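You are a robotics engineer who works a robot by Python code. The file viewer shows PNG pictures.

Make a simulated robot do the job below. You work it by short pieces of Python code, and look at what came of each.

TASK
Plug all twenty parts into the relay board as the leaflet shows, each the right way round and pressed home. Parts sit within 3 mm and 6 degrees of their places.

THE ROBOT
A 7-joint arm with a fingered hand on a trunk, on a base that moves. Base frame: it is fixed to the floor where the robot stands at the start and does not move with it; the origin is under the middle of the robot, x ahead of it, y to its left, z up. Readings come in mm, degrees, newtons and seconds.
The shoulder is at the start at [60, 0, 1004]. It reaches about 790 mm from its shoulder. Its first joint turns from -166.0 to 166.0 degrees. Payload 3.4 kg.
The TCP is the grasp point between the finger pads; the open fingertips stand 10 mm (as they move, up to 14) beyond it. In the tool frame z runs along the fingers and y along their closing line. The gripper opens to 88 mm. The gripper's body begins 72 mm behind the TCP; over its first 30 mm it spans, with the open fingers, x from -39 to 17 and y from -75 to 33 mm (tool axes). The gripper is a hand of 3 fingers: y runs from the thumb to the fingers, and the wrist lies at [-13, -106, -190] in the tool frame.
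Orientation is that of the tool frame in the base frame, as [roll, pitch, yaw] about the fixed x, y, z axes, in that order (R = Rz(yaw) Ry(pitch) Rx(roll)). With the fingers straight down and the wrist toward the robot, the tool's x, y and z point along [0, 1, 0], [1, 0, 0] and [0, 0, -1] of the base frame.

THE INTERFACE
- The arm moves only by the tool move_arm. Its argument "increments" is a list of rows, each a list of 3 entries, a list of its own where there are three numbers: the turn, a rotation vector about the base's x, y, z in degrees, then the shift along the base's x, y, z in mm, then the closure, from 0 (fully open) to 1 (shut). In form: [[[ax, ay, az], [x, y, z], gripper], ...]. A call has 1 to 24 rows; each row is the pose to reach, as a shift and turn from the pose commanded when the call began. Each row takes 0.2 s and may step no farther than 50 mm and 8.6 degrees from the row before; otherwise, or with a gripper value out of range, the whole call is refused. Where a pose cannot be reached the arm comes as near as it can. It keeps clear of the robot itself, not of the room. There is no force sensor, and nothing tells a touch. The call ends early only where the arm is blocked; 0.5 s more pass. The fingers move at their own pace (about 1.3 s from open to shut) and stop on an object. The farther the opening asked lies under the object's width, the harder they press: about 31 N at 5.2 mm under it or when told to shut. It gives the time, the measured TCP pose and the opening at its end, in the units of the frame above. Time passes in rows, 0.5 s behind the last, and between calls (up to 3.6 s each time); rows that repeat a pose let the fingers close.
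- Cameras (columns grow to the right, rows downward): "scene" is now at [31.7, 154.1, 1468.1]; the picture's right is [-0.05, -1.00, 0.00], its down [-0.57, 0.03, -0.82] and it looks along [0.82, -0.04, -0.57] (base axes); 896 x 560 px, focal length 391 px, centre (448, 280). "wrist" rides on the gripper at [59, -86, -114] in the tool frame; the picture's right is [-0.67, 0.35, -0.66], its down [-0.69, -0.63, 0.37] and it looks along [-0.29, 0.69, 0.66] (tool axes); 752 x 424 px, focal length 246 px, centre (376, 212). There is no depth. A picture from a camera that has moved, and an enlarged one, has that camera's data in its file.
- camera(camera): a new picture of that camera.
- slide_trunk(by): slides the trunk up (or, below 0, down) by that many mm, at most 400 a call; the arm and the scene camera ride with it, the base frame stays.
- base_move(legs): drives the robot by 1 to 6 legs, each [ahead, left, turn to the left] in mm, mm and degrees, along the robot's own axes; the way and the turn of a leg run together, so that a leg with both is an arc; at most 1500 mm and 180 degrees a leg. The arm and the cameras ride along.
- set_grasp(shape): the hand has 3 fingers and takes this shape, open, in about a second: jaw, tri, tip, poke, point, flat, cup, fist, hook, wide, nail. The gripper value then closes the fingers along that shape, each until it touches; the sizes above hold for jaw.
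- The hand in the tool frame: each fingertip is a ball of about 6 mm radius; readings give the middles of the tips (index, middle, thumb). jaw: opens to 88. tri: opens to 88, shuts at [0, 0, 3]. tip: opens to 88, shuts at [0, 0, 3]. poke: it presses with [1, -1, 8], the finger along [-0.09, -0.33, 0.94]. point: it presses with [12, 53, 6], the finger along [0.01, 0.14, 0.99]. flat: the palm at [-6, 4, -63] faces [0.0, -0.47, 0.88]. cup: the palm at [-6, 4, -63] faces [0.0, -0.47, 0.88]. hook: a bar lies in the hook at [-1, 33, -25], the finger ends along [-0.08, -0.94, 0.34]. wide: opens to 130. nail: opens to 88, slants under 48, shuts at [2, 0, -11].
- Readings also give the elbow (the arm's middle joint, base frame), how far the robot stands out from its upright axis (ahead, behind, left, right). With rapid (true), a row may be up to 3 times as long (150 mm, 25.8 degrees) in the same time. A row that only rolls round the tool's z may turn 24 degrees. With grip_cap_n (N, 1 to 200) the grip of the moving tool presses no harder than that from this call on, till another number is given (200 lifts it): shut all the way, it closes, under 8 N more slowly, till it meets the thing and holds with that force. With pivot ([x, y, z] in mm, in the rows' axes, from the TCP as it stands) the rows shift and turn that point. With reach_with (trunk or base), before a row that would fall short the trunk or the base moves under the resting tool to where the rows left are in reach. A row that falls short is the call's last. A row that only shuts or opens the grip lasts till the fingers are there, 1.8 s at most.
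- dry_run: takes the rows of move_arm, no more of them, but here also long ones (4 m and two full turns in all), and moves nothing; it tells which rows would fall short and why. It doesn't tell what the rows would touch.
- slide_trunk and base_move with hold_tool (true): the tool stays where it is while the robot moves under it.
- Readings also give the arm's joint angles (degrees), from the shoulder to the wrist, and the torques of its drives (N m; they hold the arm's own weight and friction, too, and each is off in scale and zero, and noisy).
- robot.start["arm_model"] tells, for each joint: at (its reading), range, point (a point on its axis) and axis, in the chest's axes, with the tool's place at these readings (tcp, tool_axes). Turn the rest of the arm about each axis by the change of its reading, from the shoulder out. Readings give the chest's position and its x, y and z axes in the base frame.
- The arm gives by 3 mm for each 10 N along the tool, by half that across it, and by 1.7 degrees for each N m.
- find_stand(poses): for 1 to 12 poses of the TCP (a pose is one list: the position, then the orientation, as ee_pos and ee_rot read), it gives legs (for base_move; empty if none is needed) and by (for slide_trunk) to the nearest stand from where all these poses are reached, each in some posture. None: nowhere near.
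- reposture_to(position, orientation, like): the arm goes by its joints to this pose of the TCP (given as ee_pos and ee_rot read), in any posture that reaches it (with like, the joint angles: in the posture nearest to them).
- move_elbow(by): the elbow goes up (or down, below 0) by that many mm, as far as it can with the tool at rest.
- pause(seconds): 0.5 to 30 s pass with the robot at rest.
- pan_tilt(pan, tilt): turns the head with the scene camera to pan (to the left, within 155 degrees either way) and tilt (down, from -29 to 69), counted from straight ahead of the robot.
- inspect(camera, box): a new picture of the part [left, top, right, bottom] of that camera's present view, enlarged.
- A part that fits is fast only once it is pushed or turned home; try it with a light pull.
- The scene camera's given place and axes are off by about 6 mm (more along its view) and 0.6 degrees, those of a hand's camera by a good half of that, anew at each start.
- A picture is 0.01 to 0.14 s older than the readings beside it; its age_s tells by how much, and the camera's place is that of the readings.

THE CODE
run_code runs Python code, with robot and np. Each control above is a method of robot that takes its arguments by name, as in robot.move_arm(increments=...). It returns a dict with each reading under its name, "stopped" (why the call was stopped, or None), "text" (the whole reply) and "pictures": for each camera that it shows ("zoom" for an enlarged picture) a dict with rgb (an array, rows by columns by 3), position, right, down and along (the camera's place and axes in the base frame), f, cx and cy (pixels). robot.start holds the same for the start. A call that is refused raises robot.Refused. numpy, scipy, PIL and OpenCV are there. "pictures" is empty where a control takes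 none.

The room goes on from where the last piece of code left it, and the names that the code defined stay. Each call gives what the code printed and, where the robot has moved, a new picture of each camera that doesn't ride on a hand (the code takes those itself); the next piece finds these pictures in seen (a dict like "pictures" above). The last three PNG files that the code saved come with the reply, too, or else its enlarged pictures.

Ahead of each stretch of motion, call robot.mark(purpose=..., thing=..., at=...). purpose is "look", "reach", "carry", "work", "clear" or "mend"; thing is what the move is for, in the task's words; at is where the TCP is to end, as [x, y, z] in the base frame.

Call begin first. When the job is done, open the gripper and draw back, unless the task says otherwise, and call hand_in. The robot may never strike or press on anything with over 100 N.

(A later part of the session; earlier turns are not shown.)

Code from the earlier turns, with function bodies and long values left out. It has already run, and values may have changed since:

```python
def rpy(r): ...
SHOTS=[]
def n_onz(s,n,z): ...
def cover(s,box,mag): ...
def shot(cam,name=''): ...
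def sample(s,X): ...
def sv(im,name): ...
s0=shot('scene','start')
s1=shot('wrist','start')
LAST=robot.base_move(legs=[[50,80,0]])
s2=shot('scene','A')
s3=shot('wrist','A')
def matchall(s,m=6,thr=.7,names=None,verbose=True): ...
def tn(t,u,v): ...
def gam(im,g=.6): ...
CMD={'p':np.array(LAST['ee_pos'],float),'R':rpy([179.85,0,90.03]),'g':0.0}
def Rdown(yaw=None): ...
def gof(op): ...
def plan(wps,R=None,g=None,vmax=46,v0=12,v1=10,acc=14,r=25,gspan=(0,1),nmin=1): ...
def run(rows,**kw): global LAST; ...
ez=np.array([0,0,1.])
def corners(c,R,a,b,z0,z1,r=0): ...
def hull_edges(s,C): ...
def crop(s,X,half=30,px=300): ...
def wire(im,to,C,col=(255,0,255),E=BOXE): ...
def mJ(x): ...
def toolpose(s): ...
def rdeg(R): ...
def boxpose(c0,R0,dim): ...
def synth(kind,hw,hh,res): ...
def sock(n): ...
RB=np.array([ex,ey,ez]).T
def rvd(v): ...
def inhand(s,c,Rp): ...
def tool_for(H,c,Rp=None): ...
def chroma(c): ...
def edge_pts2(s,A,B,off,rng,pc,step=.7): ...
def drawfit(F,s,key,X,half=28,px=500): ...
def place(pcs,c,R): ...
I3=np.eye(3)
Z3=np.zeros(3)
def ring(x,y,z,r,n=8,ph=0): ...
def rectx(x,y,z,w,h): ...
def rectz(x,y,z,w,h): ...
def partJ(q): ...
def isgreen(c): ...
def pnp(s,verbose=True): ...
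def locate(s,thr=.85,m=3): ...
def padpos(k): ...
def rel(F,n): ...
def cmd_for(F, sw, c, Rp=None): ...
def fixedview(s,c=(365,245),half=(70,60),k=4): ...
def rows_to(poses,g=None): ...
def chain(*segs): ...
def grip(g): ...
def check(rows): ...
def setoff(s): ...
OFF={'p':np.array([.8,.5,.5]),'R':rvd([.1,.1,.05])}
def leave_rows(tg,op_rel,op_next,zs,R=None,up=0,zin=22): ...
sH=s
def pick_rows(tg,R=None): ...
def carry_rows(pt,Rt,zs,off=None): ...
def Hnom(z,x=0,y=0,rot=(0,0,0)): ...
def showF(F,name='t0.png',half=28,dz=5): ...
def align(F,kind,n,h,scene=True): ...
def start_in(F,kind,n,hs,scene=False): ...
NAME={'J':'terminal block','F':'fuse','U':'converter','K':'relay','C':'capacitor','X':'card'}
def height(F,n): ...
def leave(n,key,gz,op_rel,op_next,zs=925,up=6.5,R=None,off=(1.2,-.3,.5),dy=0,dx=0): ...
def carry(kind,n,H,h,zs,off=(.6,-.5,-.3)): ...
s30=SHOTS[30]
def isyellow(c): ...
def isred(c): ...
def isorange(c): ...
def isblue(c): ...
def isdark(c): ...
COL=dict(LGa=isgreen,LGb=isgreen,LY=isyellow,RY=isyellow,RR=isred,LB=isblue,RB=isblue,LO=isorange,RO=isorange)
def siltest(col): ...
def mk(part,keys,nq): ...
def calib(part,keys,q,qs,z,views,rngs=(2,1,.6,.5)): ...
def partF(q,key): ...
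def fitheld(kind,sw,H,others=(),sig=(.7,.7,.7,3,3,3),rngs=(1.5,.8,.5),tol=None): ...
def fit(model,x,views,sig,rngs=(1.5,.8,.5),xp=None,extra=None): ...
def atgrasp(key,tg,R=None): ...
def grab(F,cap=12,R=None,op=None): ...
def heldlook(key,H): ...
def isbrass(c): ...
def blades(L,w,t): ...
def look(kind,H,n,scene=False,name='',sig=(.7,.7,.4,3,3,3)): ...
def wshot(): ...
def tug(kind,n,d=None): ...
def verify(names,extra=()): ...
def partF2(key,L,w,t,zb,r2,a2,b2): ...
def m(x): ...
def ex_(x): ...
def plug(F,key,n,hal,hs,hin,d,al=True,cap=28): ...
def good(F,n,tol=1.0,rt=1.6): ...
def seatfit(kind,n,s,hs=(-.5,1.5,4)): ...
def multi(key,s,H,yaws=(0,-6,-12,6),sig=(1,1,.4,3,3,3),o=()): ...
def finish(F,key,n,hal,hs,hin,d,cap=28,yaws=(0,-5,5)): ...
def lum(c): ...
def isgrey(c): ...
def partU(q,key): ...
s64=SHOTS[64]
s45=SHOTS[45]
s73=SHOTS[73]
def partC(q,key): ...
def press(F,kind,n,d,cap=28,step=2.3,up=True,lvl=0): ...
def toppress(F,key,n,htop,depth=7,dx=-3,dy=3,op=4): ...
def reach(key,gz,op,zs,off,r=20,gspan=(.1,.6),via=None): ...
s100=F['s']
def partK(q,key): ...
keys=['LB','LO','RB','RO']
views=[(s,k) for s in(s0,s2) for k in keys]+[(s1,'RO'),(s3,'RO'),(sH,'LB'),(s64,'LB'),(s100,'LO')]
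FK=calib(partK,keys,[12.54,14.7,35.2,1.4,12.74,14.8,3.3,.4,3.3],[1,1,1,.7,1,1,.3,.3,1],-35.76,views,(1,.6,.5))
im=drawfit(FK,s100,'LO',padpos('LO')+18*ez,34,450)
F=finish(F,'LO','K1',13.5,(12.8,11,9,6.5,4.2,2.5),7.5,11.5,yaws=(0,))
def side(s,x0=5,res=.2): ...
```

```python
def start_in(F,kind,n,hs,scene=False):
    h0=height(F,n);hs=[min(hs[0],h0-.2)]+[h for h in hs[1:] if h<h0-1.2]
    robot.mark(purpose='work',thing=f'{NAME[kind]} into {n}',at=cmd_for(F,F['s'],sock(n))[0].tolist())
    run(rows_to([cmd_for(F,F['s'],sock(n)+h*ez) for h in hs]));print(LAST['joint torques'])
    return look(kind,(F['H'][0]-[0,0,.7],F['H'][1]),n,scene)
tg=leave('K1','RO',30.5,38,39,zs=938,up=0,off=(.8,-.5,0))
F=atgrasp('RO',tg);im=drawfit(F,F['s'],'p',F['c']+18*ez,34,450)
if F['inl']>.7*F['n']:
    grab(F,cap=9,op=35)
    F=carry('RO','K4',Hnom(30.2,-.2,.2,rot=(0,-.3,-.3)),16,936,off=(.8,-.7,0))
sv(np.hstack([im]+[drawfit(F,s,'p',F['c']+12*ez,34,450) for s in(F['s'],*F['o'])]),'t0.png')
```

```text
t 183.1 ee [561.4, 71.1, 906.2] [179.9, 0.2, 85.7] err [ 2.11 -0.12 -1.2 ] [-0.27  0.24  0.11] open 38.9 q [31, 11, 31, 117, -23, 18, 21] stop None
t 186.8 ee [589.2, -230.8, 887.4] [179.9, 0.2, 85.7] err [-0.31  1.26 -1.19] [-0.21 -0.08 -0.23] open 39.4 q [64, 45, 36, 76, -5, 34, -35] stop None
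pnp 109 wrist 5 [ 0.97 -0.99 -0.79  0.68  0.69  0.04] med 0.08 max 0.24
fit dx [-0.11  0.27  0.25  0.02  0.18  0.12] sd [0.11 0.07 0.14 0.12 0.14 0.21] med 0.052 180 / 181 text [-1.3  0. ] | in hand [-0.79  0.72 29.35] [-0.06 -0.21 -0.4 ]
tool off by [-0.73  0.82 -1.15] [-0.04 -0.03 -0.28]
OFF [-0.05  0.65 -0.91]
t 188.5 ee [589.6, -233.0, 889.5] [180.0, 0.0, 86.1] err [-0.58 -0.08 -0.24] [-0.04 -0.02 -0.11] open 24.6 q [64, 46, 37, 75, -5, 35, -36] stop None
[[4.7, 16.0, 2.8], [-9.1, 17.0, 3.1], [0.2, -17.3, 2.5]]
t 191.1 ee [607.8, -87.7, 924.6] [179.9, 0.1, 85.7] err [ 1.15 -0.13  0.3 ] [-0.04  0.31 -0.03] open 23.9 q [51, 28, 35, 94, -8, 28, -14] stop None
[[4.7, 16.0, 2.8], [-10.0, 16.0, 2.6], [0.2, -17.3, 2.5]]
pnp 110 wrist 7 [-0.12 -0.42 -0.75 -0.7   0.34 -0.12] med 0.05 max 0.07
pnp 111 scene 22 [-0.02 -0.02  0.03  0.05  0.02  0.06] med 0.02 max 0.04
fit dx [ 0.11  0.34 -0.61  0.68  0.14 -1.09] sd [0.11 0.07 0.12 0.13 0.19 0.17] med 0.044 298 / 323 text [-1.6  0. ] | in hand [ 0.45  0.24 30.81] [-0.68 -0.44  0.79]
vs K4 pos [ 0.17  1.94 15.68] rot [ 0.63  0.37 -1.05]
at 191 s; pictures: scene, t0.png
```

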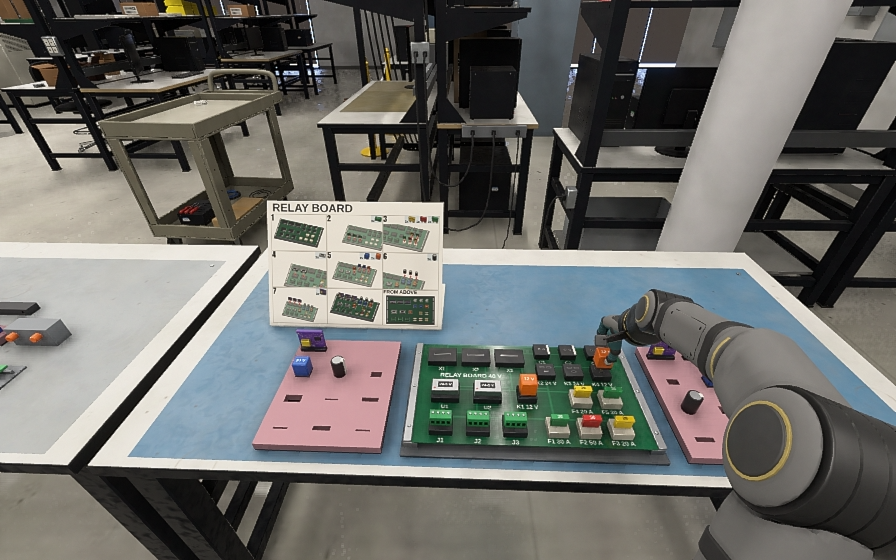

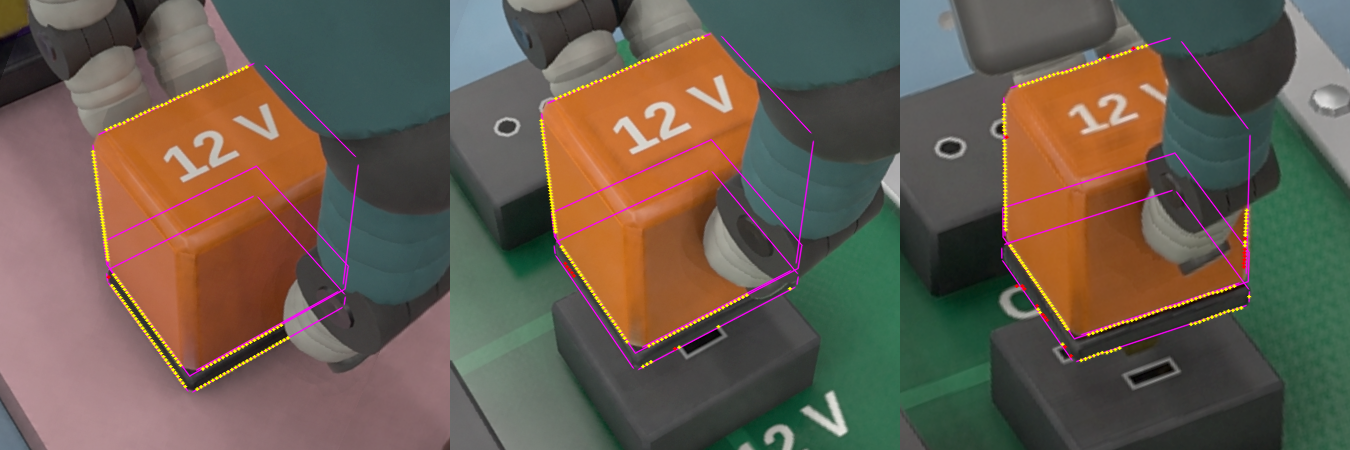

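```python
F=finish(F,'RO','K4',13.8,(12.8,11,9,6.5,4.2,2.5),7.5,12.5,yaws=(0,));showF(F,half=34,dz=14)
```

```text
pnp 112 wrist 7 [-0.12 -0.42 -0.74 -0.7   0.34 -0.12] med 0.05 max 0.07
fit dx [ 0.02 -0.01 -0.02  0.01  0.01  0.01] sd [0.18 0.1  0.22 0.18 0.26 0.22] med 0.017 132 / 137 text [-0.8 -0. ] | in hand [ 0.48  0.27 30.9 ] [-0.84 -0.56  0.81]
vs K4 pos [ 0.2   1.97 15.59] rot [ 0.79  0.49 -1.07]
t 191.9 ee [606.9, -89.2, 921.7] [179.3, 0.7, 86.8] err [ 0.81 -0.12 -0.81] [ 0.15  0.18 -0.  ] open 22.7 q [52, 28, 36, 94, -8, 26, -16] stop None
[[4.7, 16.0, 2.8], [-10.0, 16.0, 2.6], [0.2, -17.3, 2.5]]
pnp 113 wrist 8 [ 1.35 -0.56  0.76  0.65  0.35 -0.91] med 0.04 max 0.11
fit dx [-0.02  0.01  0.03 -0.01 -0.03 -0.01] sd [0.19 0.1  0.22 0.17 0.25 0.22] med 0.028 136 / 154 text [-0.6 -0.1] | in hand [ 0.32  0.45 30.81] [-0.68  0.35  0.34]
vs K4 pos [ 0.51 -0.18 14.2 ] rot [ 0.12 -1.19  0.36]
t 193.3 ee [606.3, -88.1, 914.4] [-179.9, 1.2, 86.6] err [0.06 0.74 3.58] [-0.27 -0.19  0.15] open 22.5 q [51, 29, 35, 94, -9, 26, -15] stop None
[-0.53, -5.97, 0.89, -1.91, -0.08, 0.26, 0.01]
pnp 114 wrist 7 [ 0.98  1.95 -0.27  0.37 -0.18  1.74] med 0.03 max 0.06
fit dx [ 0.06 -0.21  0.21  1.66 -0.43 -0.25] sd [0.18 0.1  0.21 0.17 0.25 0.23] med 0.018 128 / 134 text [-0.4 -0.2] | in hand [ 0.88  0.72 29.89] [-2.34  0.79  0.6 ]
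vs K4 pos [-0.54  0.07  6.27] rot [ 1.18 -0.82  0.09]
t 195.5 ee [607.4, -87.6, 907.2] [179.8, 1.2, 86.6] err [0.82 0.82 8.88] [-0.29 -0.49  0.15] open 19.7 q [50, 29, 34, 95, -10, 25, -14] stop None
[[5.0, 14.3, 3.0], [-10.0, 14.7, 1.7], [-0.7, -17.2, 2.1]] [-1.19, -2.16, 0.07, 1.37, -0.12, 1.38, -0.08]
pnp 115 wrist 5 [ 2.29  0.02 -2.13 -0.33 -0.57  0.74] med 0.03 max 0.04
seat 131 / 134 in hand [ 0.25  0.26 28.66]
vs K4 pos [-0.24  0.32  0.05] rot [0.4  0.39 0.28]
t 196.8 ee [608.3, -88.2, 908.1] [-179.6, 0.9, 86.4] err [ 1.72  0.22 -1.7 ] [ 0.05  0.09 -0.06] open 18.3 q [50, 29, 34, 95, -9, 26, -14] stop None
[-0.54, -11.38, 2.11, -5.57, 0.06, -0.67, 0.09]
pnp 116 wrist 6 [-0.46 -1.74  0.24 -0.6   0.15 -0.44] med 0.03 max 0.04
seat 129 / 130 in hand [ 0.43  0.32 30.31]
vs K4 pos [-0.23  0.33  0.14] rot [0.42 0.5  0.19]
DONE K4
at 197 s; pictures: scene, t0.png
```

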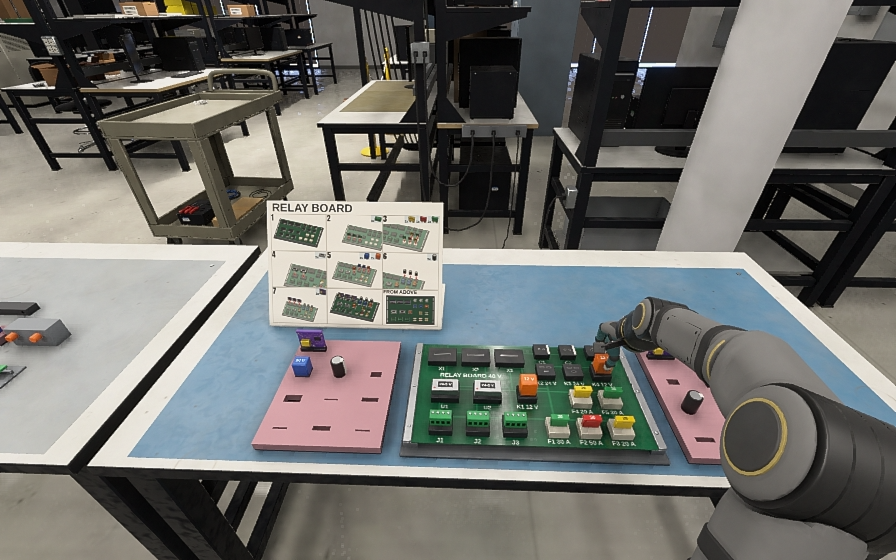

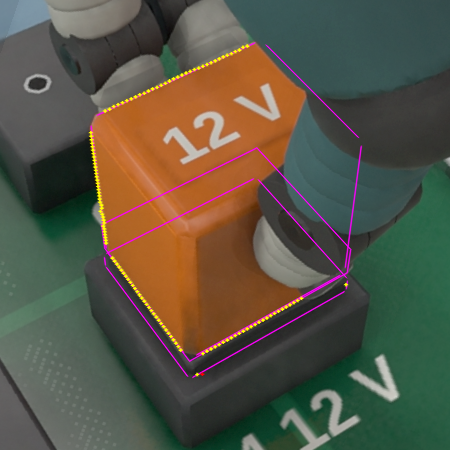

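```python
tg=leave('K4','RB',30.5,38,39,zs=936,up=0,off=(.5,0,-.3))
F=atgrasp('RB',tg);im=drawfit(F,F['s'],'p',F['c']+18*ez,34,450)
if F['inl']>.7*F['n']:
    grab(F,cap=9,op=35)
    F=carry('RB','K3',Hnom(30.4,0,.3,rot=(-.3,-.2,.2)),16,965,off=(1,.3,0))
sv(np.hstack([im]+[drawfit(F,s,'p',F['c']+12*ez,34,450) for s in(F['s'],*F['o'])]),'t0.png')
```

```text
t 198.1 ee [607.9, -88.6, 911.1] [-179.6, 1.0, 86.4] err [ 1.32 -0.18  1.3 ] [-0.05  0.09 -0.06] open 37.1 q [50, 29, 34, 94, -9, 26, -14] stop None
t 200.7 ee [584.3, -308.5, 886.5] [180.0, 0.0, 86.1] err [-0.25 -1.14 -2.39] [-0.    0.    0.17] open 38.2 q [64, 59, 37, 52, -8, 47, -42] stop None
no landmarks
fit dx [ 0.65  0.11 -0.04 -0.01  0.08 -0.25] sd [0.11 0.07 0.14 0.11 0.14 0.2 ] med 0.039 139 / 167 text [-0.1  1. ] | in hand [ 0.95  0.59 28.87] [ 0.02 -0.01  0.35]
tool off by [-0.56 -0.96 -1.63] [0.02 0.07 0.1 ]
OFF [ 0.51 -0.86 -1.97]
t 202.3 ee [585.1, -306.5, 890.0] [180.0, 0.0, 86.1] err [-0.07 -0.06 -0.52] [0.02 0.07 0.27] open 19.8 q [64, 58, 37, 52, -7, 47, -42] stop None
[[6.0, 13.8, 4.3], [-9.8, 14.6, 2.9], [0.3, -19.3, 2.8]]
t 205.7 ee [610.8, -32.7, 925.3] [180.0, 0.3, 86.1] err [0.56 1.08 0.8 ] [ 0.06  0.3  -0.13] open 19.1 q [44, 24, 34, 98, -13, 25, -4] stop None
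[[6.0, 13.8, 4.3], [-8.8, 15.0, 2.9], [2.9, -19.9, 3.3]]
pnp 118 wrist 10 [-0.08  0.07  1.36 -0.04 -0.49  0.21] med 0.04 max 0.07
pnp 119 scene 22 [ 0.01 -0.07  0.06  0.07  0.01  0.06] med 0.02 max 0.05
fit dx [-1.99  0.82 -0.97 -1.24  0.32 -0.6 ] sd [0.11 0.06 0.13 0.12 0.18 0.16] med 0.048 276 / 324 text [-1.4 -0.6] | in hand [ 0.23 -1.85 31.35] [ 0.95 -0.52  0.79]
vs K3 pos [-1.95  1.05 15.49] rot [-1.15  0.33 -0.7 ]
at 206 s; pictures: scene, t0.png
```

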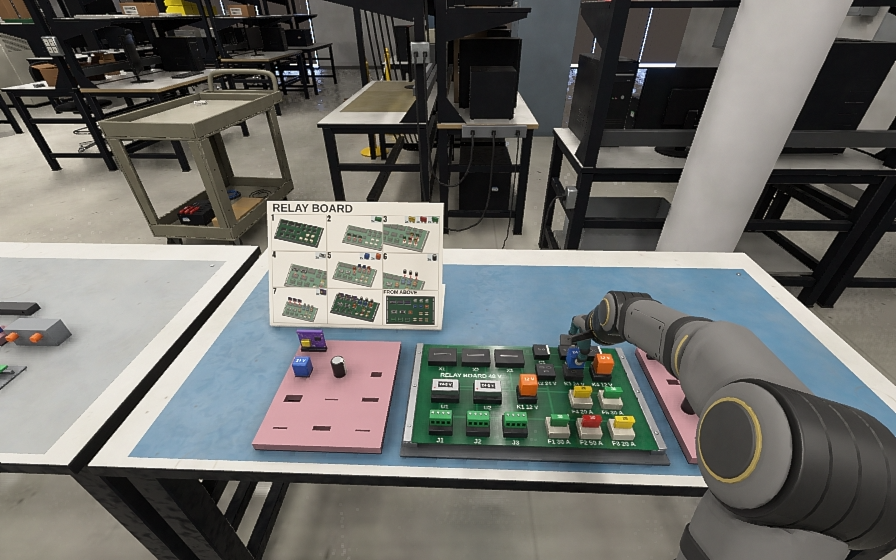

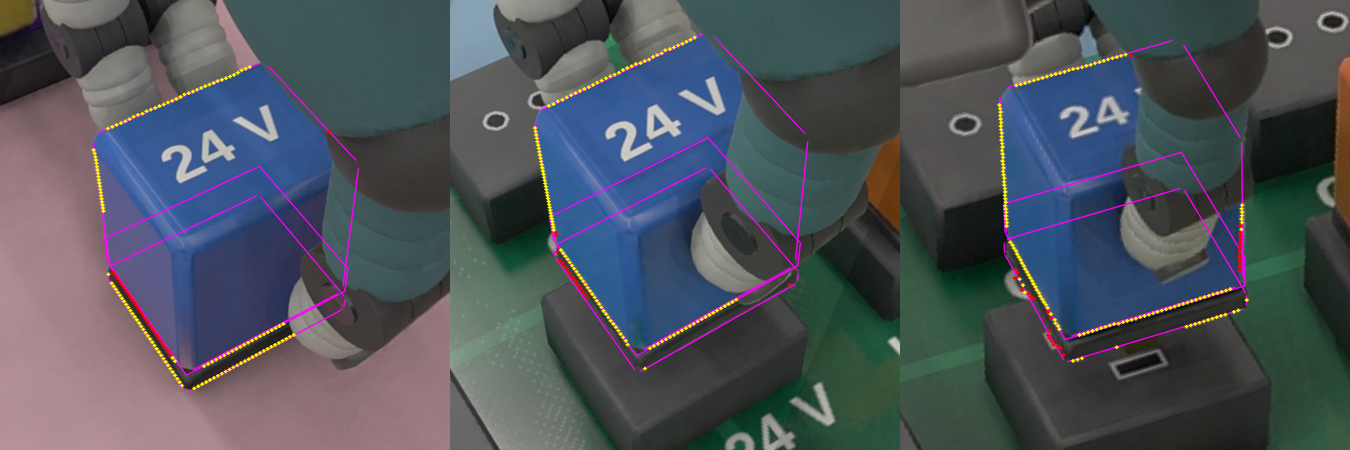

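```python
F=finish(F,'RB','K3',13.8,(12.8,11,9,6.5,4.2,2.5),7.5,12,yaws=(0,-5,-10));showF(F,half=34,dz=14)
```

```text
pnp 120 wrist 10 [-0.06  0.07  1.36 -0.04 -0.49  0.21] med 0.04 max 0.07
fit dx [-0.02  0.01  0.03 -0.02 -0.02 -0.02] sd [0.18 0.1  0.23 0.17 0.25 0.23] med 0.027 123 / 139 text [-0.8 -0.2] | in hand [ 0.24 -1.9  31.25] [ 0.94 -0.45  0.9 ]
vs K3 pos [-2.    1.06 15.6 ] rot [-1.14  0.25 -0.81]
t 206.9 ee [614.0, -35.5, 923.2] [179.3, -0.8, 87.1] err [2.01 0.07 0.5 ] [-0.01 -0.14  0.05] open 18.8 q [47, 25, 36, 98, -11, 25, -7] stop None
[[6.0, 13.8, 4.3], [-8.8, 15.0, 2.9], [0.6, -19.7, 2.7]]
pnp 121 wrist 9 [-0.43 -0.62 -0.11 -0.03  0.67 -0.09] med 0.02 max 0.05
fit dx [ 0.02 -0.   -0.03 -0.01  0.02  0.  ] sd [0.19 0.09 0.23 0.17 0.25 0.23] med 0.038 134 / 159 text [-0.7 -0.1] | in hand [-0.29 -1.87 31.27] [ 1.07 -0.53 -0.68]
vs K3 pos [-0.09 -1.78 13.61] rot [-0.21 -0.04  1.76]
NOT GOOD
at 207 s; pictures: scene, t0.png
```

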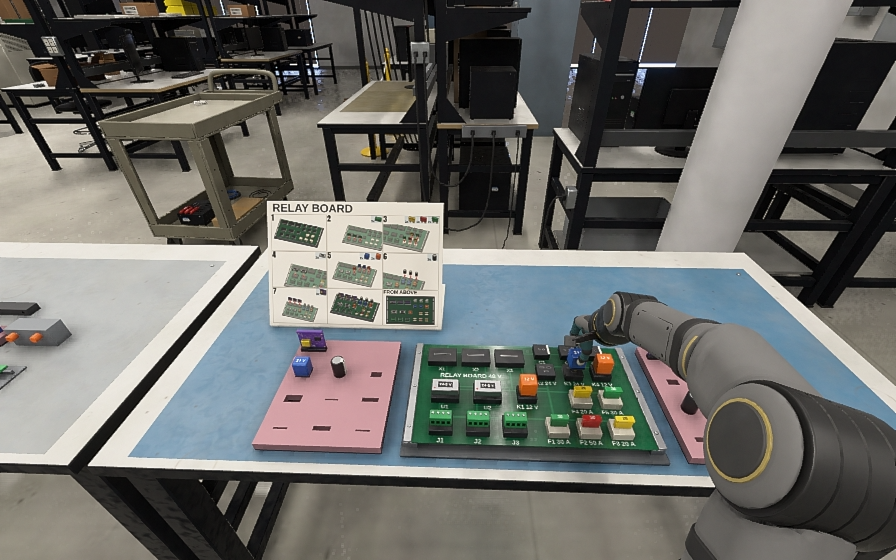

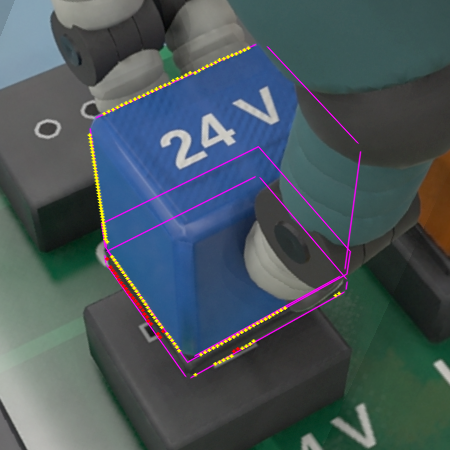

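```python
F=finish(F,'RB','K3',13.0,(12.5,11,9,6.5,4.2,2.5),7.5,12,yaws=(0,-4));showF(F,half=34,dz=14)
```

```text
pnp 122 wrist 9 [-0.48 -0.63 -0.12 -0.03  0.66 -0.09] med 0.03 max 0.06
fit dx [ 0.   -0.   -0.01  0.    0.01  0.  ] sd [0.19 0.09 0.23 0.17 0.25 0.24] med 0.038 133 / 159 text [-0.7 -0.1] | in hand [-0.29 -1.88 31.29] [ 1.06 -0.56 -0.69]
vs K3 pos [-0.09 -1.79 13.59] rot [-0.2  -0.01  1.77]
t 207.7 ee [613.7, -34.0, 921.5] [179.5, -0.8, 85.2] err [ 1.51 -0.05 -0.61] [-0.19  0.07 -0.07] open 18.8 q [44, 25, 34, 98, -12, 24, -3] stop None
[[6.0, 13.8, 4.3], [-8.8, 15.0, 2.9], [0.6, -19.7, 2.7]]
pnp 123 wrist 9 [-0.89 -0.67 -1.25  0.55  0.49 -0.28] med 0.04 max 0.1
fit dx [ 0.02 -0.01 -0.03  0.01  0.02  0.01] sd [0.18 0.1  0.23 0.17 0.24 0.24] med 0.027 132 / 146 text [-0.7 -0.1] | in hand [-0.28 -1.83 31.4 ] [ 0.95 -0.62 -0.63]
vs K3 pos [ 0.38  0.14 12.71] rot [-0.11  0.01 -0.17]
t 209.2 ee [613.6, -34.2, 914.1] [179.3, -0.7, 85.3] err [ 1.81 -0.09  2.2 ] [-0.41 -0.1  -0.14] open 18.8 q [44, 25, 33, 99, -12, 23, -3] stop None
[-0.72, -5.56, 0.68, -2.96, -0.14, 0.05, 0.05]
pnp 124 wrist 8 [-0.7  -1.29 -1.64 -0.32  0.54 -0.81] med 0.02 max 0.04
fit dx [ 0.15 -0.15 -0.05  1.06  0.94  0.29] sd [0.18 0.09 0.22 0.18 0.25 0.23] med 0.023 123 / 131 text [-0.7 -0.1] | in hand [ 0.06 -2.14 30.71] [-0.1  -1.57 -0.91]
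vs K3 pos [-0.13  0.04  6.38] rot [0.92 0.82 0.12]
t 211.0 ee [611.7, -32.9, 907.7] [179.3, -1.1, 85.5] err [0.2  0.83 7.8 ] [-0.02 -0.14  0.06] open 15.5 q [44, 26, 33, 99, -12, 22, -4] stop None
[[4.1, 13.4, 4.0], [-9.5, 13.7, 2.8], [0.6, -18.2, 1.6]] [-1.08, -1.85, 0.12, 0.85, -0.21, 0.94, -0.01]
pnp 125 wrist 8 [-0.29 -1.96  1.13 -0.66  0.5  -0.31] med 0.03 max 0.05
seat 113 / 130 in hand [-0.48 -1.57 29.85]
vs K3 pos [-0.24  0.25  0.09] rot [0.45 0.44 0.02]
t 212.0 ee [613.2, -34.4, 908.8] [179.6, -1.3, 85.8] err [ 1.7  -0.67 -1.5 ] [0.21 0.15 0.36] open 15.2 q [45, 26, 34, 99, -12, 23, -4] stop None
[0.81, -8.77, 1.27, -4.74, -0.07, -0.43, -0.01]
pnp 126 wrist 8 [ 0.73  1.   -0.98  1.59  0.46  0.32] med 0.04 max 0.08
seat 122 / 129 in hand [-0.43 -1.28 31.14]
vs K3 pos [-0.26  0.25  0.04] rot [0.45 0.29 0.05]
DONE K3
at 212 s; pictures: scene, t0.png
```

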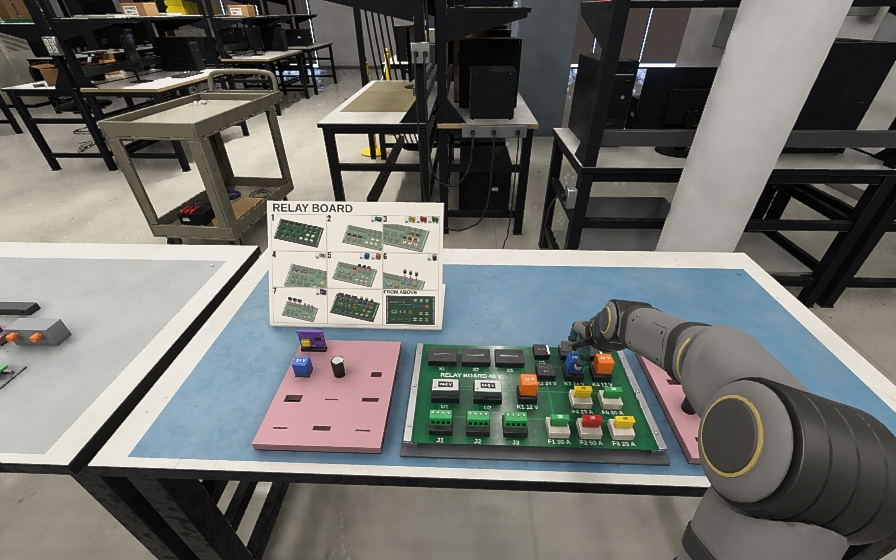

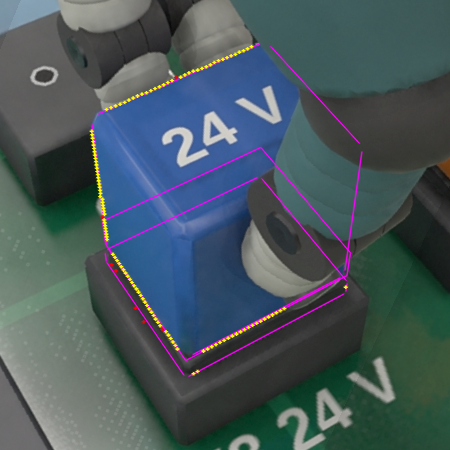

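```python
b=s2['tiles'][0]
for z in(838,842): print([n_onz(s2,tn(b,u,v),z).round(0) for u,v in[(300,476),(448,483),(700,492)]])
b=s1['tiles'][0]
print('edge from the wrist view',[n_onz(s1,tn(b,u,v),840).round(0) for u,v in[(100,95),(250,236)]])
for z in(100,200,300): print('base corner',z,[n_onz(s1,tn(b,u,v),z).round(0) for u,v in[(130,345),(60,290),(5,266)]])
print('leaflet',[n_onz(s2,tn(s2['tiles'][0],u,v),841).round(0) for u,v in[(270,326),(442,329)]])
gx={'LX':(670.2,558.3),'RXa':(669.9,-191.1),'RXb':(669.9,-266.1)}
CP={k:RB@np.array([*v,858.1]) for k,v in gx.items()};print(CP)
V=[(sH,'LX'),(s64,'LX'),(s0,'LX'),(s1,'RXa'),(SHOTS[109],'RXa'),(s2,'RXb')]
ims=[gam(crop(s,CP[k]+24*ez,40,420)[0],.7) for s,k in V]
sv(np.vstack([np.hstack(ims[:3]),np.hstack(ims[3:])]),'t0.png')
```

```text
[array([434., 471., 838.]), array([413., 225., 838.]), array([ 385., -178.,  838.])]
[array([431., 470., 842.]), array([411., 225., 842.]), array([ 383., -175.,  842.])]
edge from the wrist view [array([407.,  59., 840.]), array([ 385., -197.,  840.])]
base corner 100 [array([ 216., -180.,  100.]), array([246.,  60., 100.]), array([234., 186., 100.])]
base corner 200 [array([ 216., -181.,  200.]), array([243.,  37., 200.]), array([232., 152., 200.])]
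base corner 300 [array([ 216., -182.,  300.]), array([241.,  15., 300.]), array([230., 118., 300.])]
leaflet [array([811., 648., 841.]), array([785., 228., 841.])]
{'LX': array([707.25, 510.56, 858.1 ]), 'RXa': array([ 655.06, -237.02,  858.1 ]), 'RXb': array([ 649.87, -311.84,  858.1 ])}
at 212 s; pictures: t0.png
```

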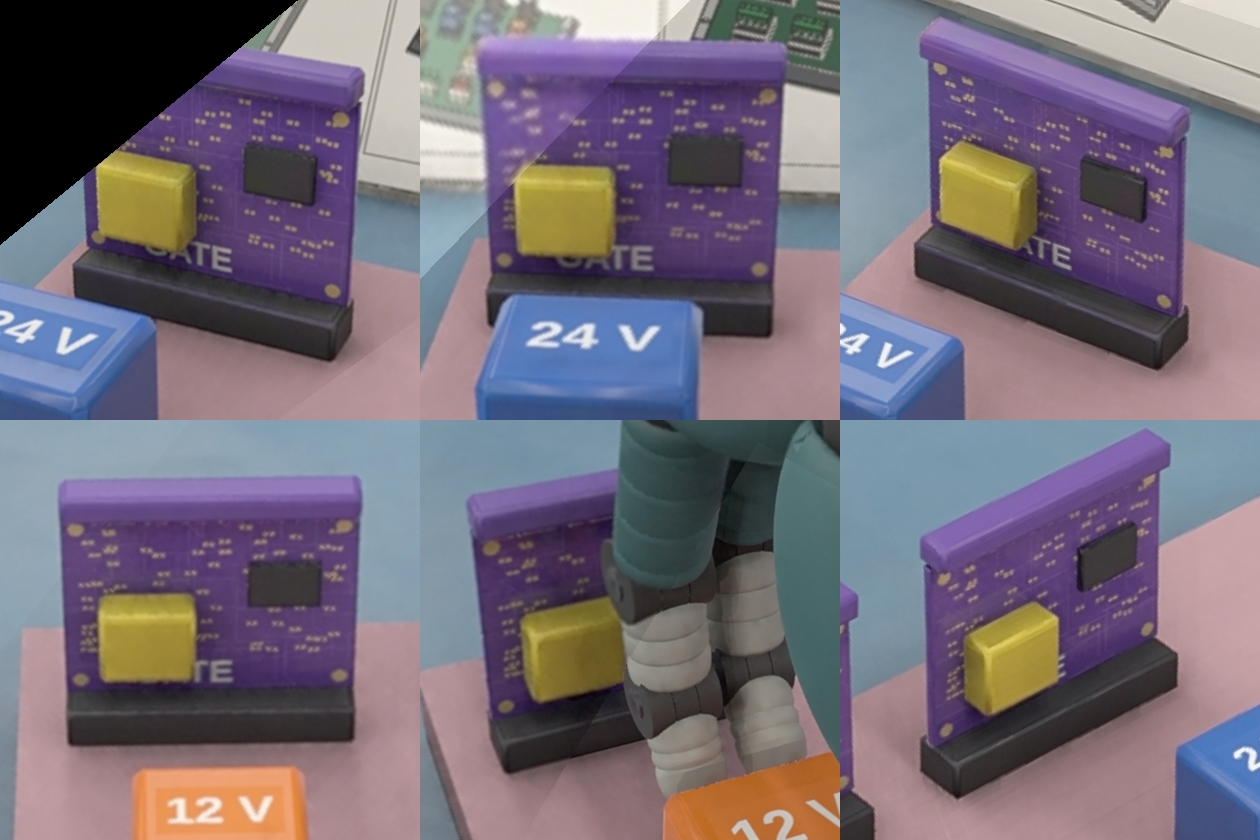

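```python
robot.mark(purpose='clear',thing='relay in K3',at=[613,-34,945])
run(chain(grip(gof(39)),lambda:plan([np.r_[CMD['p'][:2],946]],R=Rdown(),v0=8,v1=10,acc=8)))
pre=np.array(LAST['ee_pos']);preR=rpy(LAST['ee_rot'])
robot.mark(purpose='reach',thing='blue relay on the left pad',at=pre.tolist())
LAST=robot.base_move(legs=[[117,24,0]],hold_tool=True);print(LAST['text'])
print('tool moved',np.array(LAST['ee_pos'])-pre,rdeg(rpy(LAST['ee_rot'])@preR.T))
CMD['p']=CMD['p']+np.array(LAST['ee_pos'])-pre;CMD['R']=rpy(LAST['ee_rot'])@preR.T@CMD['R']
sc=shot('scene','B');cover(sc,[230,350,890,520],4)
matchall(sc,m=6,thr=.88);pnp(sc)
sw=shot('wrist','B');cover(sw,[40,0,440,330],2.2);matchall(sw,m=5,thr=.88);pnp(sw);print(toolpose(sw)[0],CMD['p'])
sB=sc
```

```text
t 214.6 ee [613.9, -33.6, 945.5] [-179.9, 0.1, 86.0] err [ 2.4   0.13 -0.5 ] [-0.09  0.11 -0.03] open 37.9 q [45, 23, 34, 96, -11, 29, -5] stop None
time_s: 217.6
ee_pos: [612.1, -36.1, 945.8]
ee_rot: [180.0, 0.1, 85.7]
opening: 37.9
shape: jaw
fingertips: [[5.1, 25.4, 4.2], [-8.7, 24.4, 3.1], [0.2, -27.2, 2.2]]
joint angles: [73.6, -1.2, 46.4, 121.6, 31.7, 28.0, -47.0]
joint torques: [-0.3, -4.26, -0.22, -4.85, 0.18, -0.17, 0.09]
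elbow: [253.2, 92.3, 1263.8]
trunk travel left (down, up): [-477.0, 113.0]
robot x, y, heading: [163.2, 104.5, -0.4]
stands out: [501.0, 275.0, 275.0, 275.0]
chest position: [163.4, 102.4, 1004.3]
chest axes: [[1.0, -0.0011, 0.0006], [0.0011, 1.0, -0.0004], [-0.0006, 0.0004, 1.0]]
head pan, tilt: [-2.6, 34.9]
tool moved [-1.8 -2.5  0.3] [-0.01 -0.1  -0.3 ]
127 scene 25 C2:0.97 X1:0.99 X3:0.93 tJ1:0.99 tJ2:0.93 tJ3:0.98 tF1:0.98 tF2:0.99 tF3:0.99 tF4:0.99 tF5:0.99 tU1:0.99 tU2:0.95 tK1:0.99 tK2:0.89 tK3:0.99 tK4:0.99 tX1:0.99 tX2:0.99 tX3:0.99 tR:0.99 tB:0.99 tV:0.98 LB:0.99 LC:0.98
pnp 127 scene 25 [ 0.05  0.02 -0.08  0.07  0.02  0.05] med 0.01 max 0.05
128 wrist 12 K2:0.92 C1:0.91 C2:0.98 X2:0.90 tF4:0.96 tK1:0.97 tK2:0.95 tK3:0.99 tK4:0.94 tX2:0.95 tX3:0.99 tV:0.99
pnp 128 wrist 12 [ 0.39  0.24  1.41  0.38  0.44 -0.19] med 0.04 max 0.22
[611.22 -35.25 945.5 ] [609.7  -36.23 946.3 ]
at 218 s; pictures: scene, 768_zoom.png, 769_zoom.png, 770_zoom.png
```

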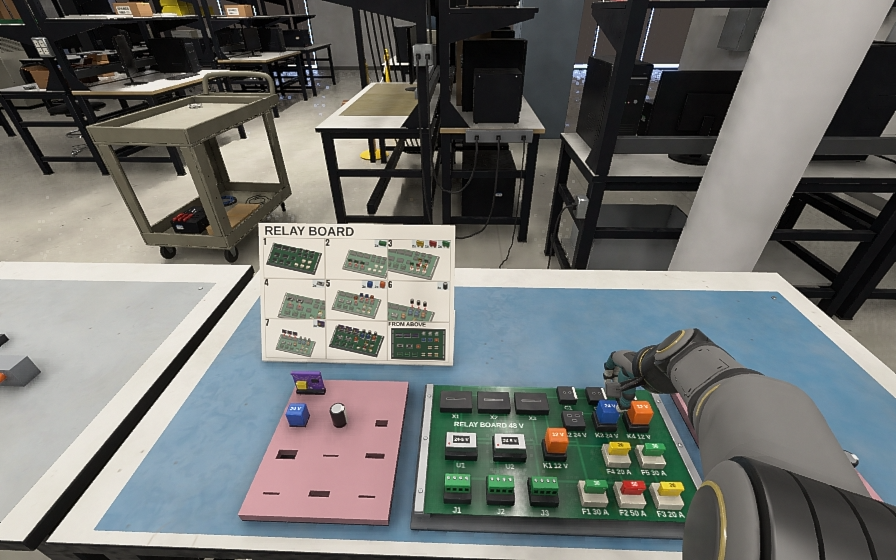

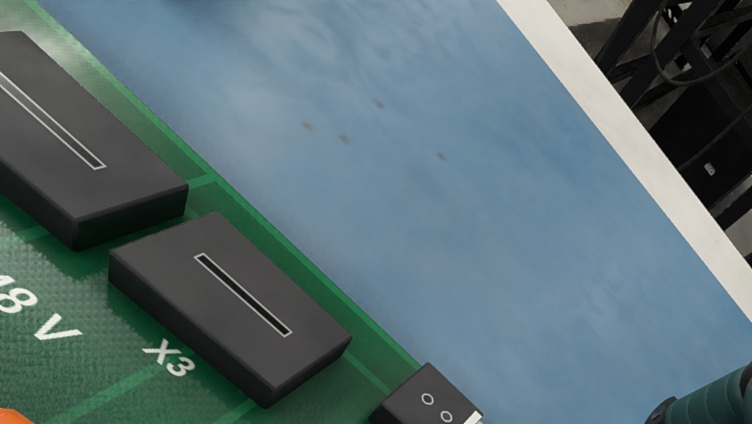

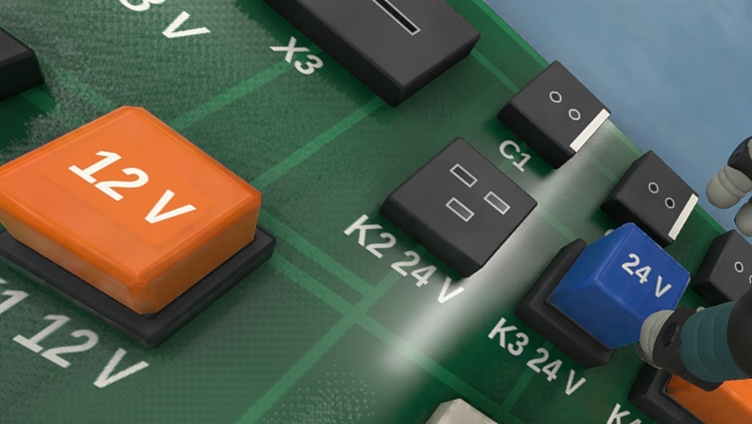

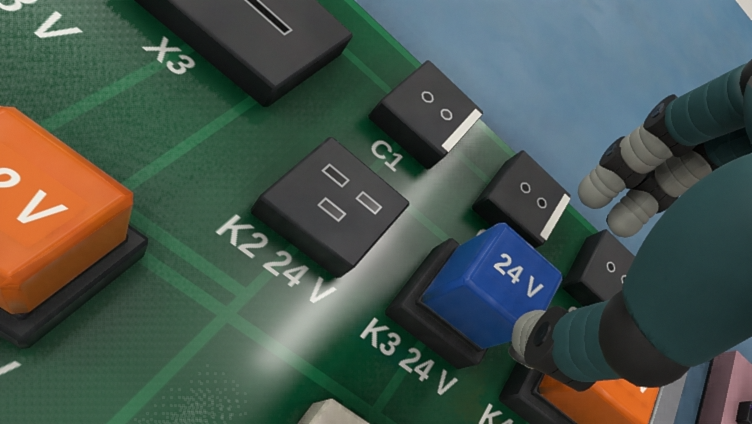

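```python
OFF['p']=np.array([1.3,-.3,-.6]);OFF['R']=rvd([0,0,0]);tg=padpos('LB')+30.8*ez;t=tg-OFF['p']
rows=plan([np.r_[t[:2],938],t],R=Rdown(),g=gof(39),v0=12,v1=6,acc=12,r=22);check(rows)
robot.mark(purpose='reach',thing='blue relay on the left pad',at=tg.tolist())
run(rows)
F=atgrasp('LB',tg);im=drawfit(F,F['s'],'p',F['c']+18*ez,34,450);sLB=F['s']
if F['inl']>.7*F['n']:
    grab(F,cap=9,op=35)
    F=carry('LB','K2',Hnom(30.6,0,0,rot=(-.3,-.2,.2)),16,950,off=(1,.3,0))
sv(np.hstack([im]+[drawfit(F,s,'p',F['c']+12*ez,34,450) for s in(F['s'],*F['o'])]),'t0.png')
```

```text
t 222.3 ee [642.0, 516.9, 888.4] [180.0, 0.1, 86.0] err [ 0.81  1.57 -1.09] [-0.1   0.01 -0.03] open 37.9 q [94, -68, 108, 65, 40, 54, 38] stop None
no landmarks
fit dx [ 0.35  0.67  0.52  0.14  0.48 -0.1 ] sd [0.11 0.07 0.15 0.11 0.14 0.21] med 0.074 137 / 179 text [-0.8  0.7] | in hand [-1.64 -1.43 31.26] [-0.13 -0.58  0.23]
tool off by [1.37 1.64 0.46] [ 0.01 -0.1   0.13]
OFF [2.93 1.97 0.38]
t 223.9 ee [641.8, 515.0, 888.1] [180.0, 0.1, 86.0] err [ 2.09  1.21 -0.93] [-0.09 -0.09  0.1 ] open 22.3 q [93, -67, 108, 66, 40, 53, 38] stop None
[[5.6, 15.2, 3.5], [-9.5, 15.9, 3.2], [0.0, -19.7, 2.1]]
t 229.0 ee [618.0, 20.3, 924.4] [179.9, 0.3, 86.2] err [ 3.62 -0.73 -0.29] [ 0.06  0.2  -0.03] open 19.5 q [66, -3, 49, 127, 30, 21, -38] stop None
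[[4.5, 13.8, 3.5], [-9.6, 15.0, 3.3], [0.0, -19.7, 2.1]]
pnp 130 wrist 10 [-1.09  0.1  -0.49 -0.84  0.21 -0.13] med 0.03 max 0.15
pnp 131 scene 18 [-0.04  0.04 -0.07  0.08  0.01  0.04] med 0.02 max 0.05
fit dx [-0.57  1.36  0.93 -2.1   1.11  1.6 ] sd [0.16 0.09 0.19 0.15 0.18 0.17] med 0.052 218 / 271 text [-0.6 -1. ] | in hand [ 0.36 -1.08 29.64] [ 1.79 -1.32 -1.41]
vs K2 pos [ 0.54 -0.66 16.59] rot [-1.99  1.09  1.66]
at 229 s; pictures: scene, t0.png
```

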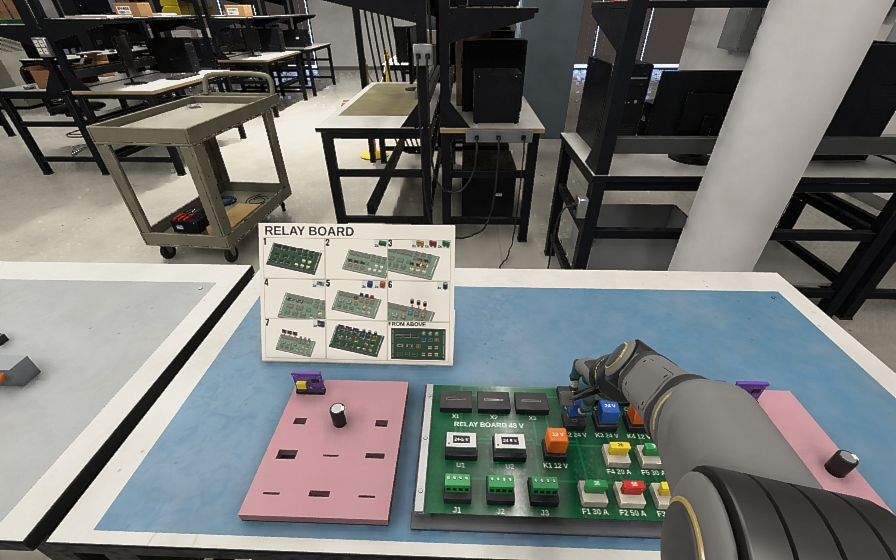

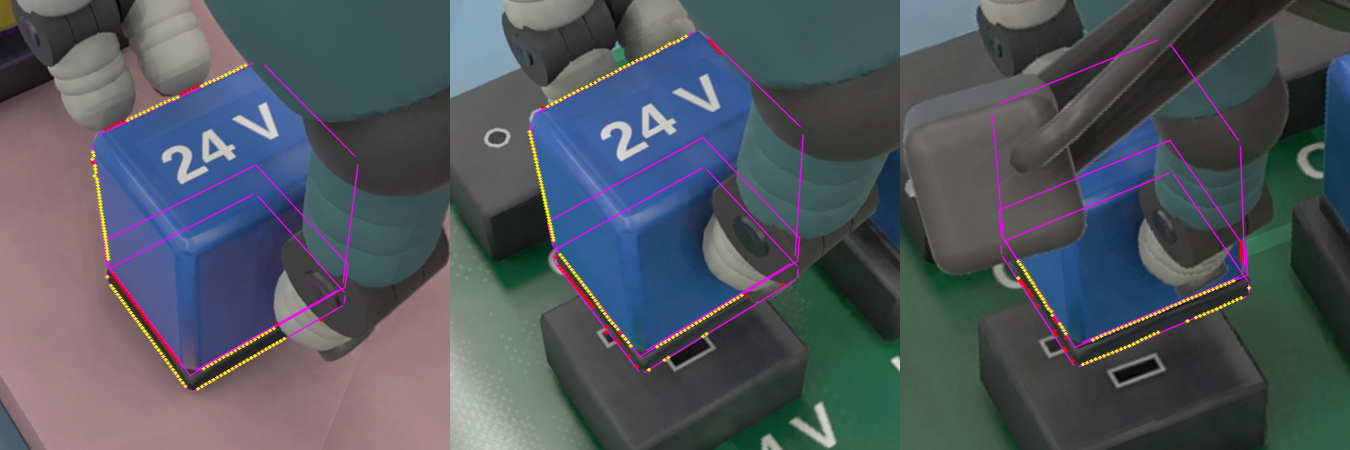

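```python
F=finish(F,'LB','K2',13.8,(12.8,11,9,6.5,4.2,2.5),7.5,12,yaws=(0,-5));showF(F,half=34,dz=14)
```

```text
pnp 132 wrist 10 [-1.09  0.09 -0.5  -0.84  0.21 -0.13] med 0.03 max 0.13
fit dx [-0.09  0.05  0.12 -0.06 -0.1  -0.05] sd [0.18 0.09 0.22 0.16 0.25 0.23] med 0.036 129 / 154 text [-0.7 -0.4] | in hand [ 0.47 -1.32 29.22] [ 1.94 -1.1  -1.19]
vs K2 pos [ 0.29 -0.55 17.01] rot [-2.14  0.86  1.44]
t 229.9 ee [616.3, 19.7, 920.9] [178.9, -1.6, 84.7] err [ 2.71 -0.82 -0.56] [-0.19  0.06 -0.1 ] open 19.5 q [66, -3, 48, 128, 35, 20, -42] stop None
[[4.5, 13.8, 3.5], [-9.6, 15.0, 3.3], [0.0, -19.7, 2.1]]
pnp 133 wrist 9 [-0.52  1.54  0.75  0.36  0.4   0.46] med 0.02 max 0.09
fit dx [ 0.04 -0.02 -0.05  0.02  0.04  0.02] sd [0.18 0.09 0.22 0.16 0.24 0.24] med 0.036 133 / 152 text [-0.7 -0.4] | in hand [ 0.43 -1.34 29.39] [ 1.89 -1.47 -1.23]
vs K2 pos [ 0.28  0.11 12.95] rot [-0.25  0.22 -0.08]
t 231.6 ee [615.9, 19.5, 913.4] [178.5, -1.9, 85.0] err [ 2.71 -0.81  2.4 ] [-0.17 -0.13  0.11] open 19.6 q [65, -1, 47, 129, 38, 18, -45] stop None
[-0.69, -2.24, 0.43, -1.24, -0.06, 0.3, 0.02]
pnp 134 wrist 11 [ 2.95  0.6  -0.4   0.97 -0.01  0.18] med 0.03 max 0.08
fit dx [ 0.21 -0.13  0.22  1.33 -0.38 -0.04] sd [0.18 0.09 0.22 0.17 0.26 0.24] med 0.022 120 / 128 text [-0.5 -0.1] | in hand [ 0.9  -0.97 28.46] [ 0.56 -1.09 -1.17]
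vs K2 pos [-0.43  0.41  5.94] rot [ 1.35 -0.61  0.1 ]
t 233.3 ee [615.4, 19.7, 906.1] [178.4, -1.8, 85.1] err [ 1.96 -1.07  7.1 ] [-0.27 -0.22  0.2 ] open 16.3 q [65, 0, 47, 130, 37, 16, -45] stop None
[[3.6, 14.3, 2.9], [-9.6, 15.0, 3.3], [0.2, -17.9, 1.8]] [-0.45, 1.3, -0.06, 2.75, -0.61, 0.99, -0.09]
pnp 135 wrist 10 [0.76 0.32 0.56 0.31 0.43 0.68] med 0.02 max 0.12
seat 105 / 125 in hand [ 0.5  -0.96 27.49]
vs K2 pos [-0.23  0.47 -0.03] rot [0.53 0.32 0.12]
t 234.2 ee [614.8, 21.1, 905.7] [178.7, -1.8, 85.0] err [ 1.36  0.33 -3.  ] [-0.25  0.08  0.11] open 16.0 q [65, -1, 47, 130, 37, 17, -45] stop None
[-0.56, -3.65, 0.14, -4.53, 0.31, 0.18, 0.1]
pnp 136 wrist 11 [-0.17  0.25 -0.06  0.75  1.17 -0.3 ] med 0.03 max 0.14
seat 107 / 129 in hand [ 0.25 -0.78 28.99]
vs K2 pos [-0.21  0.5  -0.05] rot [0.47 0.37 0.08]
DONE K2
at 234 s; pictures: scene, t0.png
```

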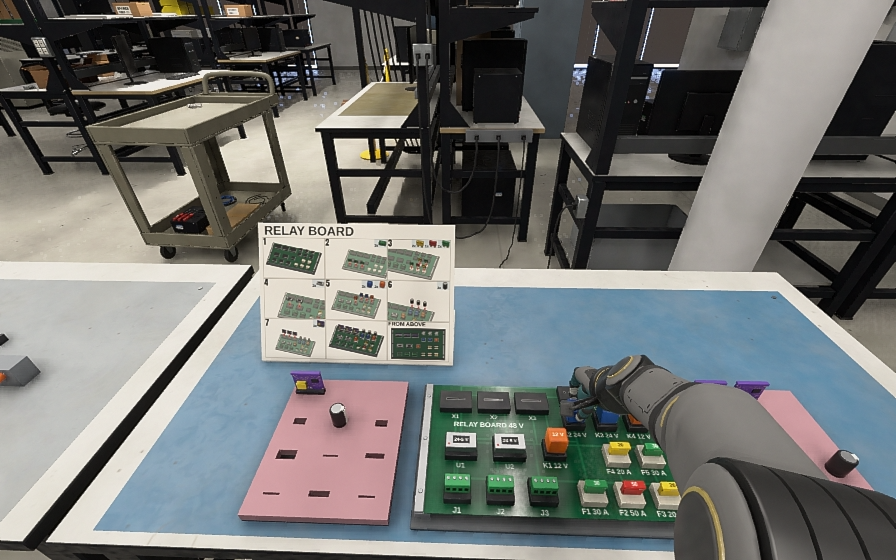

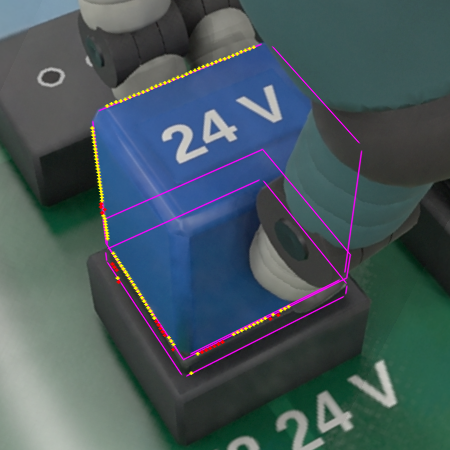

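```python
def partC(q,key):
    R,h,r,dr,dz,mx,my,mw,mh,mz,rb=q;up=np.array([0,0,1.])
    P=np.vstack([ring(0,0,r+rb,R-r,24),ring(0,0,h-r,R-r,24)]);ok=ring(0,0,0,1,24)[:,1]>-.72;ok=np.r_[ok,ok]
    okd=ring(0,0,0,1,24)[:,1]>-.85
    return [dict(P=P,r=r,trim=.4,gmin=.35,use=lambda i,j:ok[i] and ok[j],test=lambda i,o:lum(i)<110 and max(i)-min(i)<30 and np.linalg.norm(i-o)>7),
            dict(P=ring(0,0,h+dz,dr,24),r=0,N=up,trim=.3,use=lambda i,j:okd[i] and okd[j],test=lambda i,o:lum(i)>lum(o)+15 and isgrey(o) and isgrey(i)),
            dict(P=rectz(mx,my,h+mz,mw,mh),r=0,N=up,trim=.5,gmin=.5,test=lambda i,o:lum(i)>lum(o)+8 and lum(i)>130)]
keys=['LC','RCa','RCb']
views=[(s,k) for s in(s0,s2) for k in keys]+[(s1,'RCa'),(s1,'RCb'),(s3,'RCa'),(sH,'LC'),(s45,'RCa'),(s73,'LC'),(sB,'LC'),(s100,'LC'),(SHOTS[81],'RCa'),(s30,'LC')]
FC=calib(partC,keys,[13,38.6,1.2,9.75,.8,0,-9.72,5.55,8.26,1.0,0],[1,1,.5,1,.3,.3,1,1,1,.4,.01],-39.4,views,(1.2,.7,.5))
ims=[drawfit(FC,s,k,padpos(k)+20*ez,30,400) for s,k in[(s100,'LC'),(sB,'LC')]]
tg=leave('K2','RCa',34.5,38,41,zs=940,up=0,off=(2,-.5,-.5),dy=2,dx=-.5)
F=atgrasp('RCa',tg)
sv(np.hstack(ims+[drawfit(F,F['s'],'p',F['c']+20*ez,30,400)]),'t0.png')
```

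```text
[ 13.45  37.93   0.53   9.8    1.31  -0.01  -9.66   5.54   8.23   1.61   0.   -39.05] [-0.57 -0.35 -0.09  0.12 -0.01  0.05] 
 sd [0.02 0.11 0.1  0.01 0.06 0.04 0.02 0.03 0.05 0.06 0.01 0.07 0.03 0.02] 0.0778720866593009 2266 2684
  LC [605.22 483.27 858.67]
  RCa [ 540.04 -191.22  858.63]
  RCb [ 539.92 -341.16  858.63]
t 235.6 ee [615.4, 21.2, 907.5] [178.7, -1.8, 85.0] err [ 1.96  0.43 -1.2 ] [-0.25  0.08  0.11] open 38.0 q [65, -1, 47, 130, 37, 17, -45] stop None
t 238.2 ee [523.3, -227.2, 892.4] [180.0, -0.2, 86.0] err [ 0.16 -1.58 -1.23] [ 0.2  -0.01  0.07] open 40.2 q [85, 21, 28, 108, 35, 37, -81] stop None
pnp 137 wrist 3 [ 2.22 -1.07 -0.71 -0.02 -0.99  0.05] med 0.03 max 0.03
fit dx [ 0.15  0.   -0.17 -0.28 -0.05 -0.33] sd [0.1  0.07 0.14 0.11 0.12 0.53] med 0.064 153 / 181 text [] | in hand [-2.42  2.22 33.92] [ 0.55 -0.16  0.38]
tool off by [-1.84  0.26 -0.58] [ 0.27 -0.21  0.05]
OFF [ 0.33 -0.28 -1.24]
at 238 s; pictures: scene, t0.png
```

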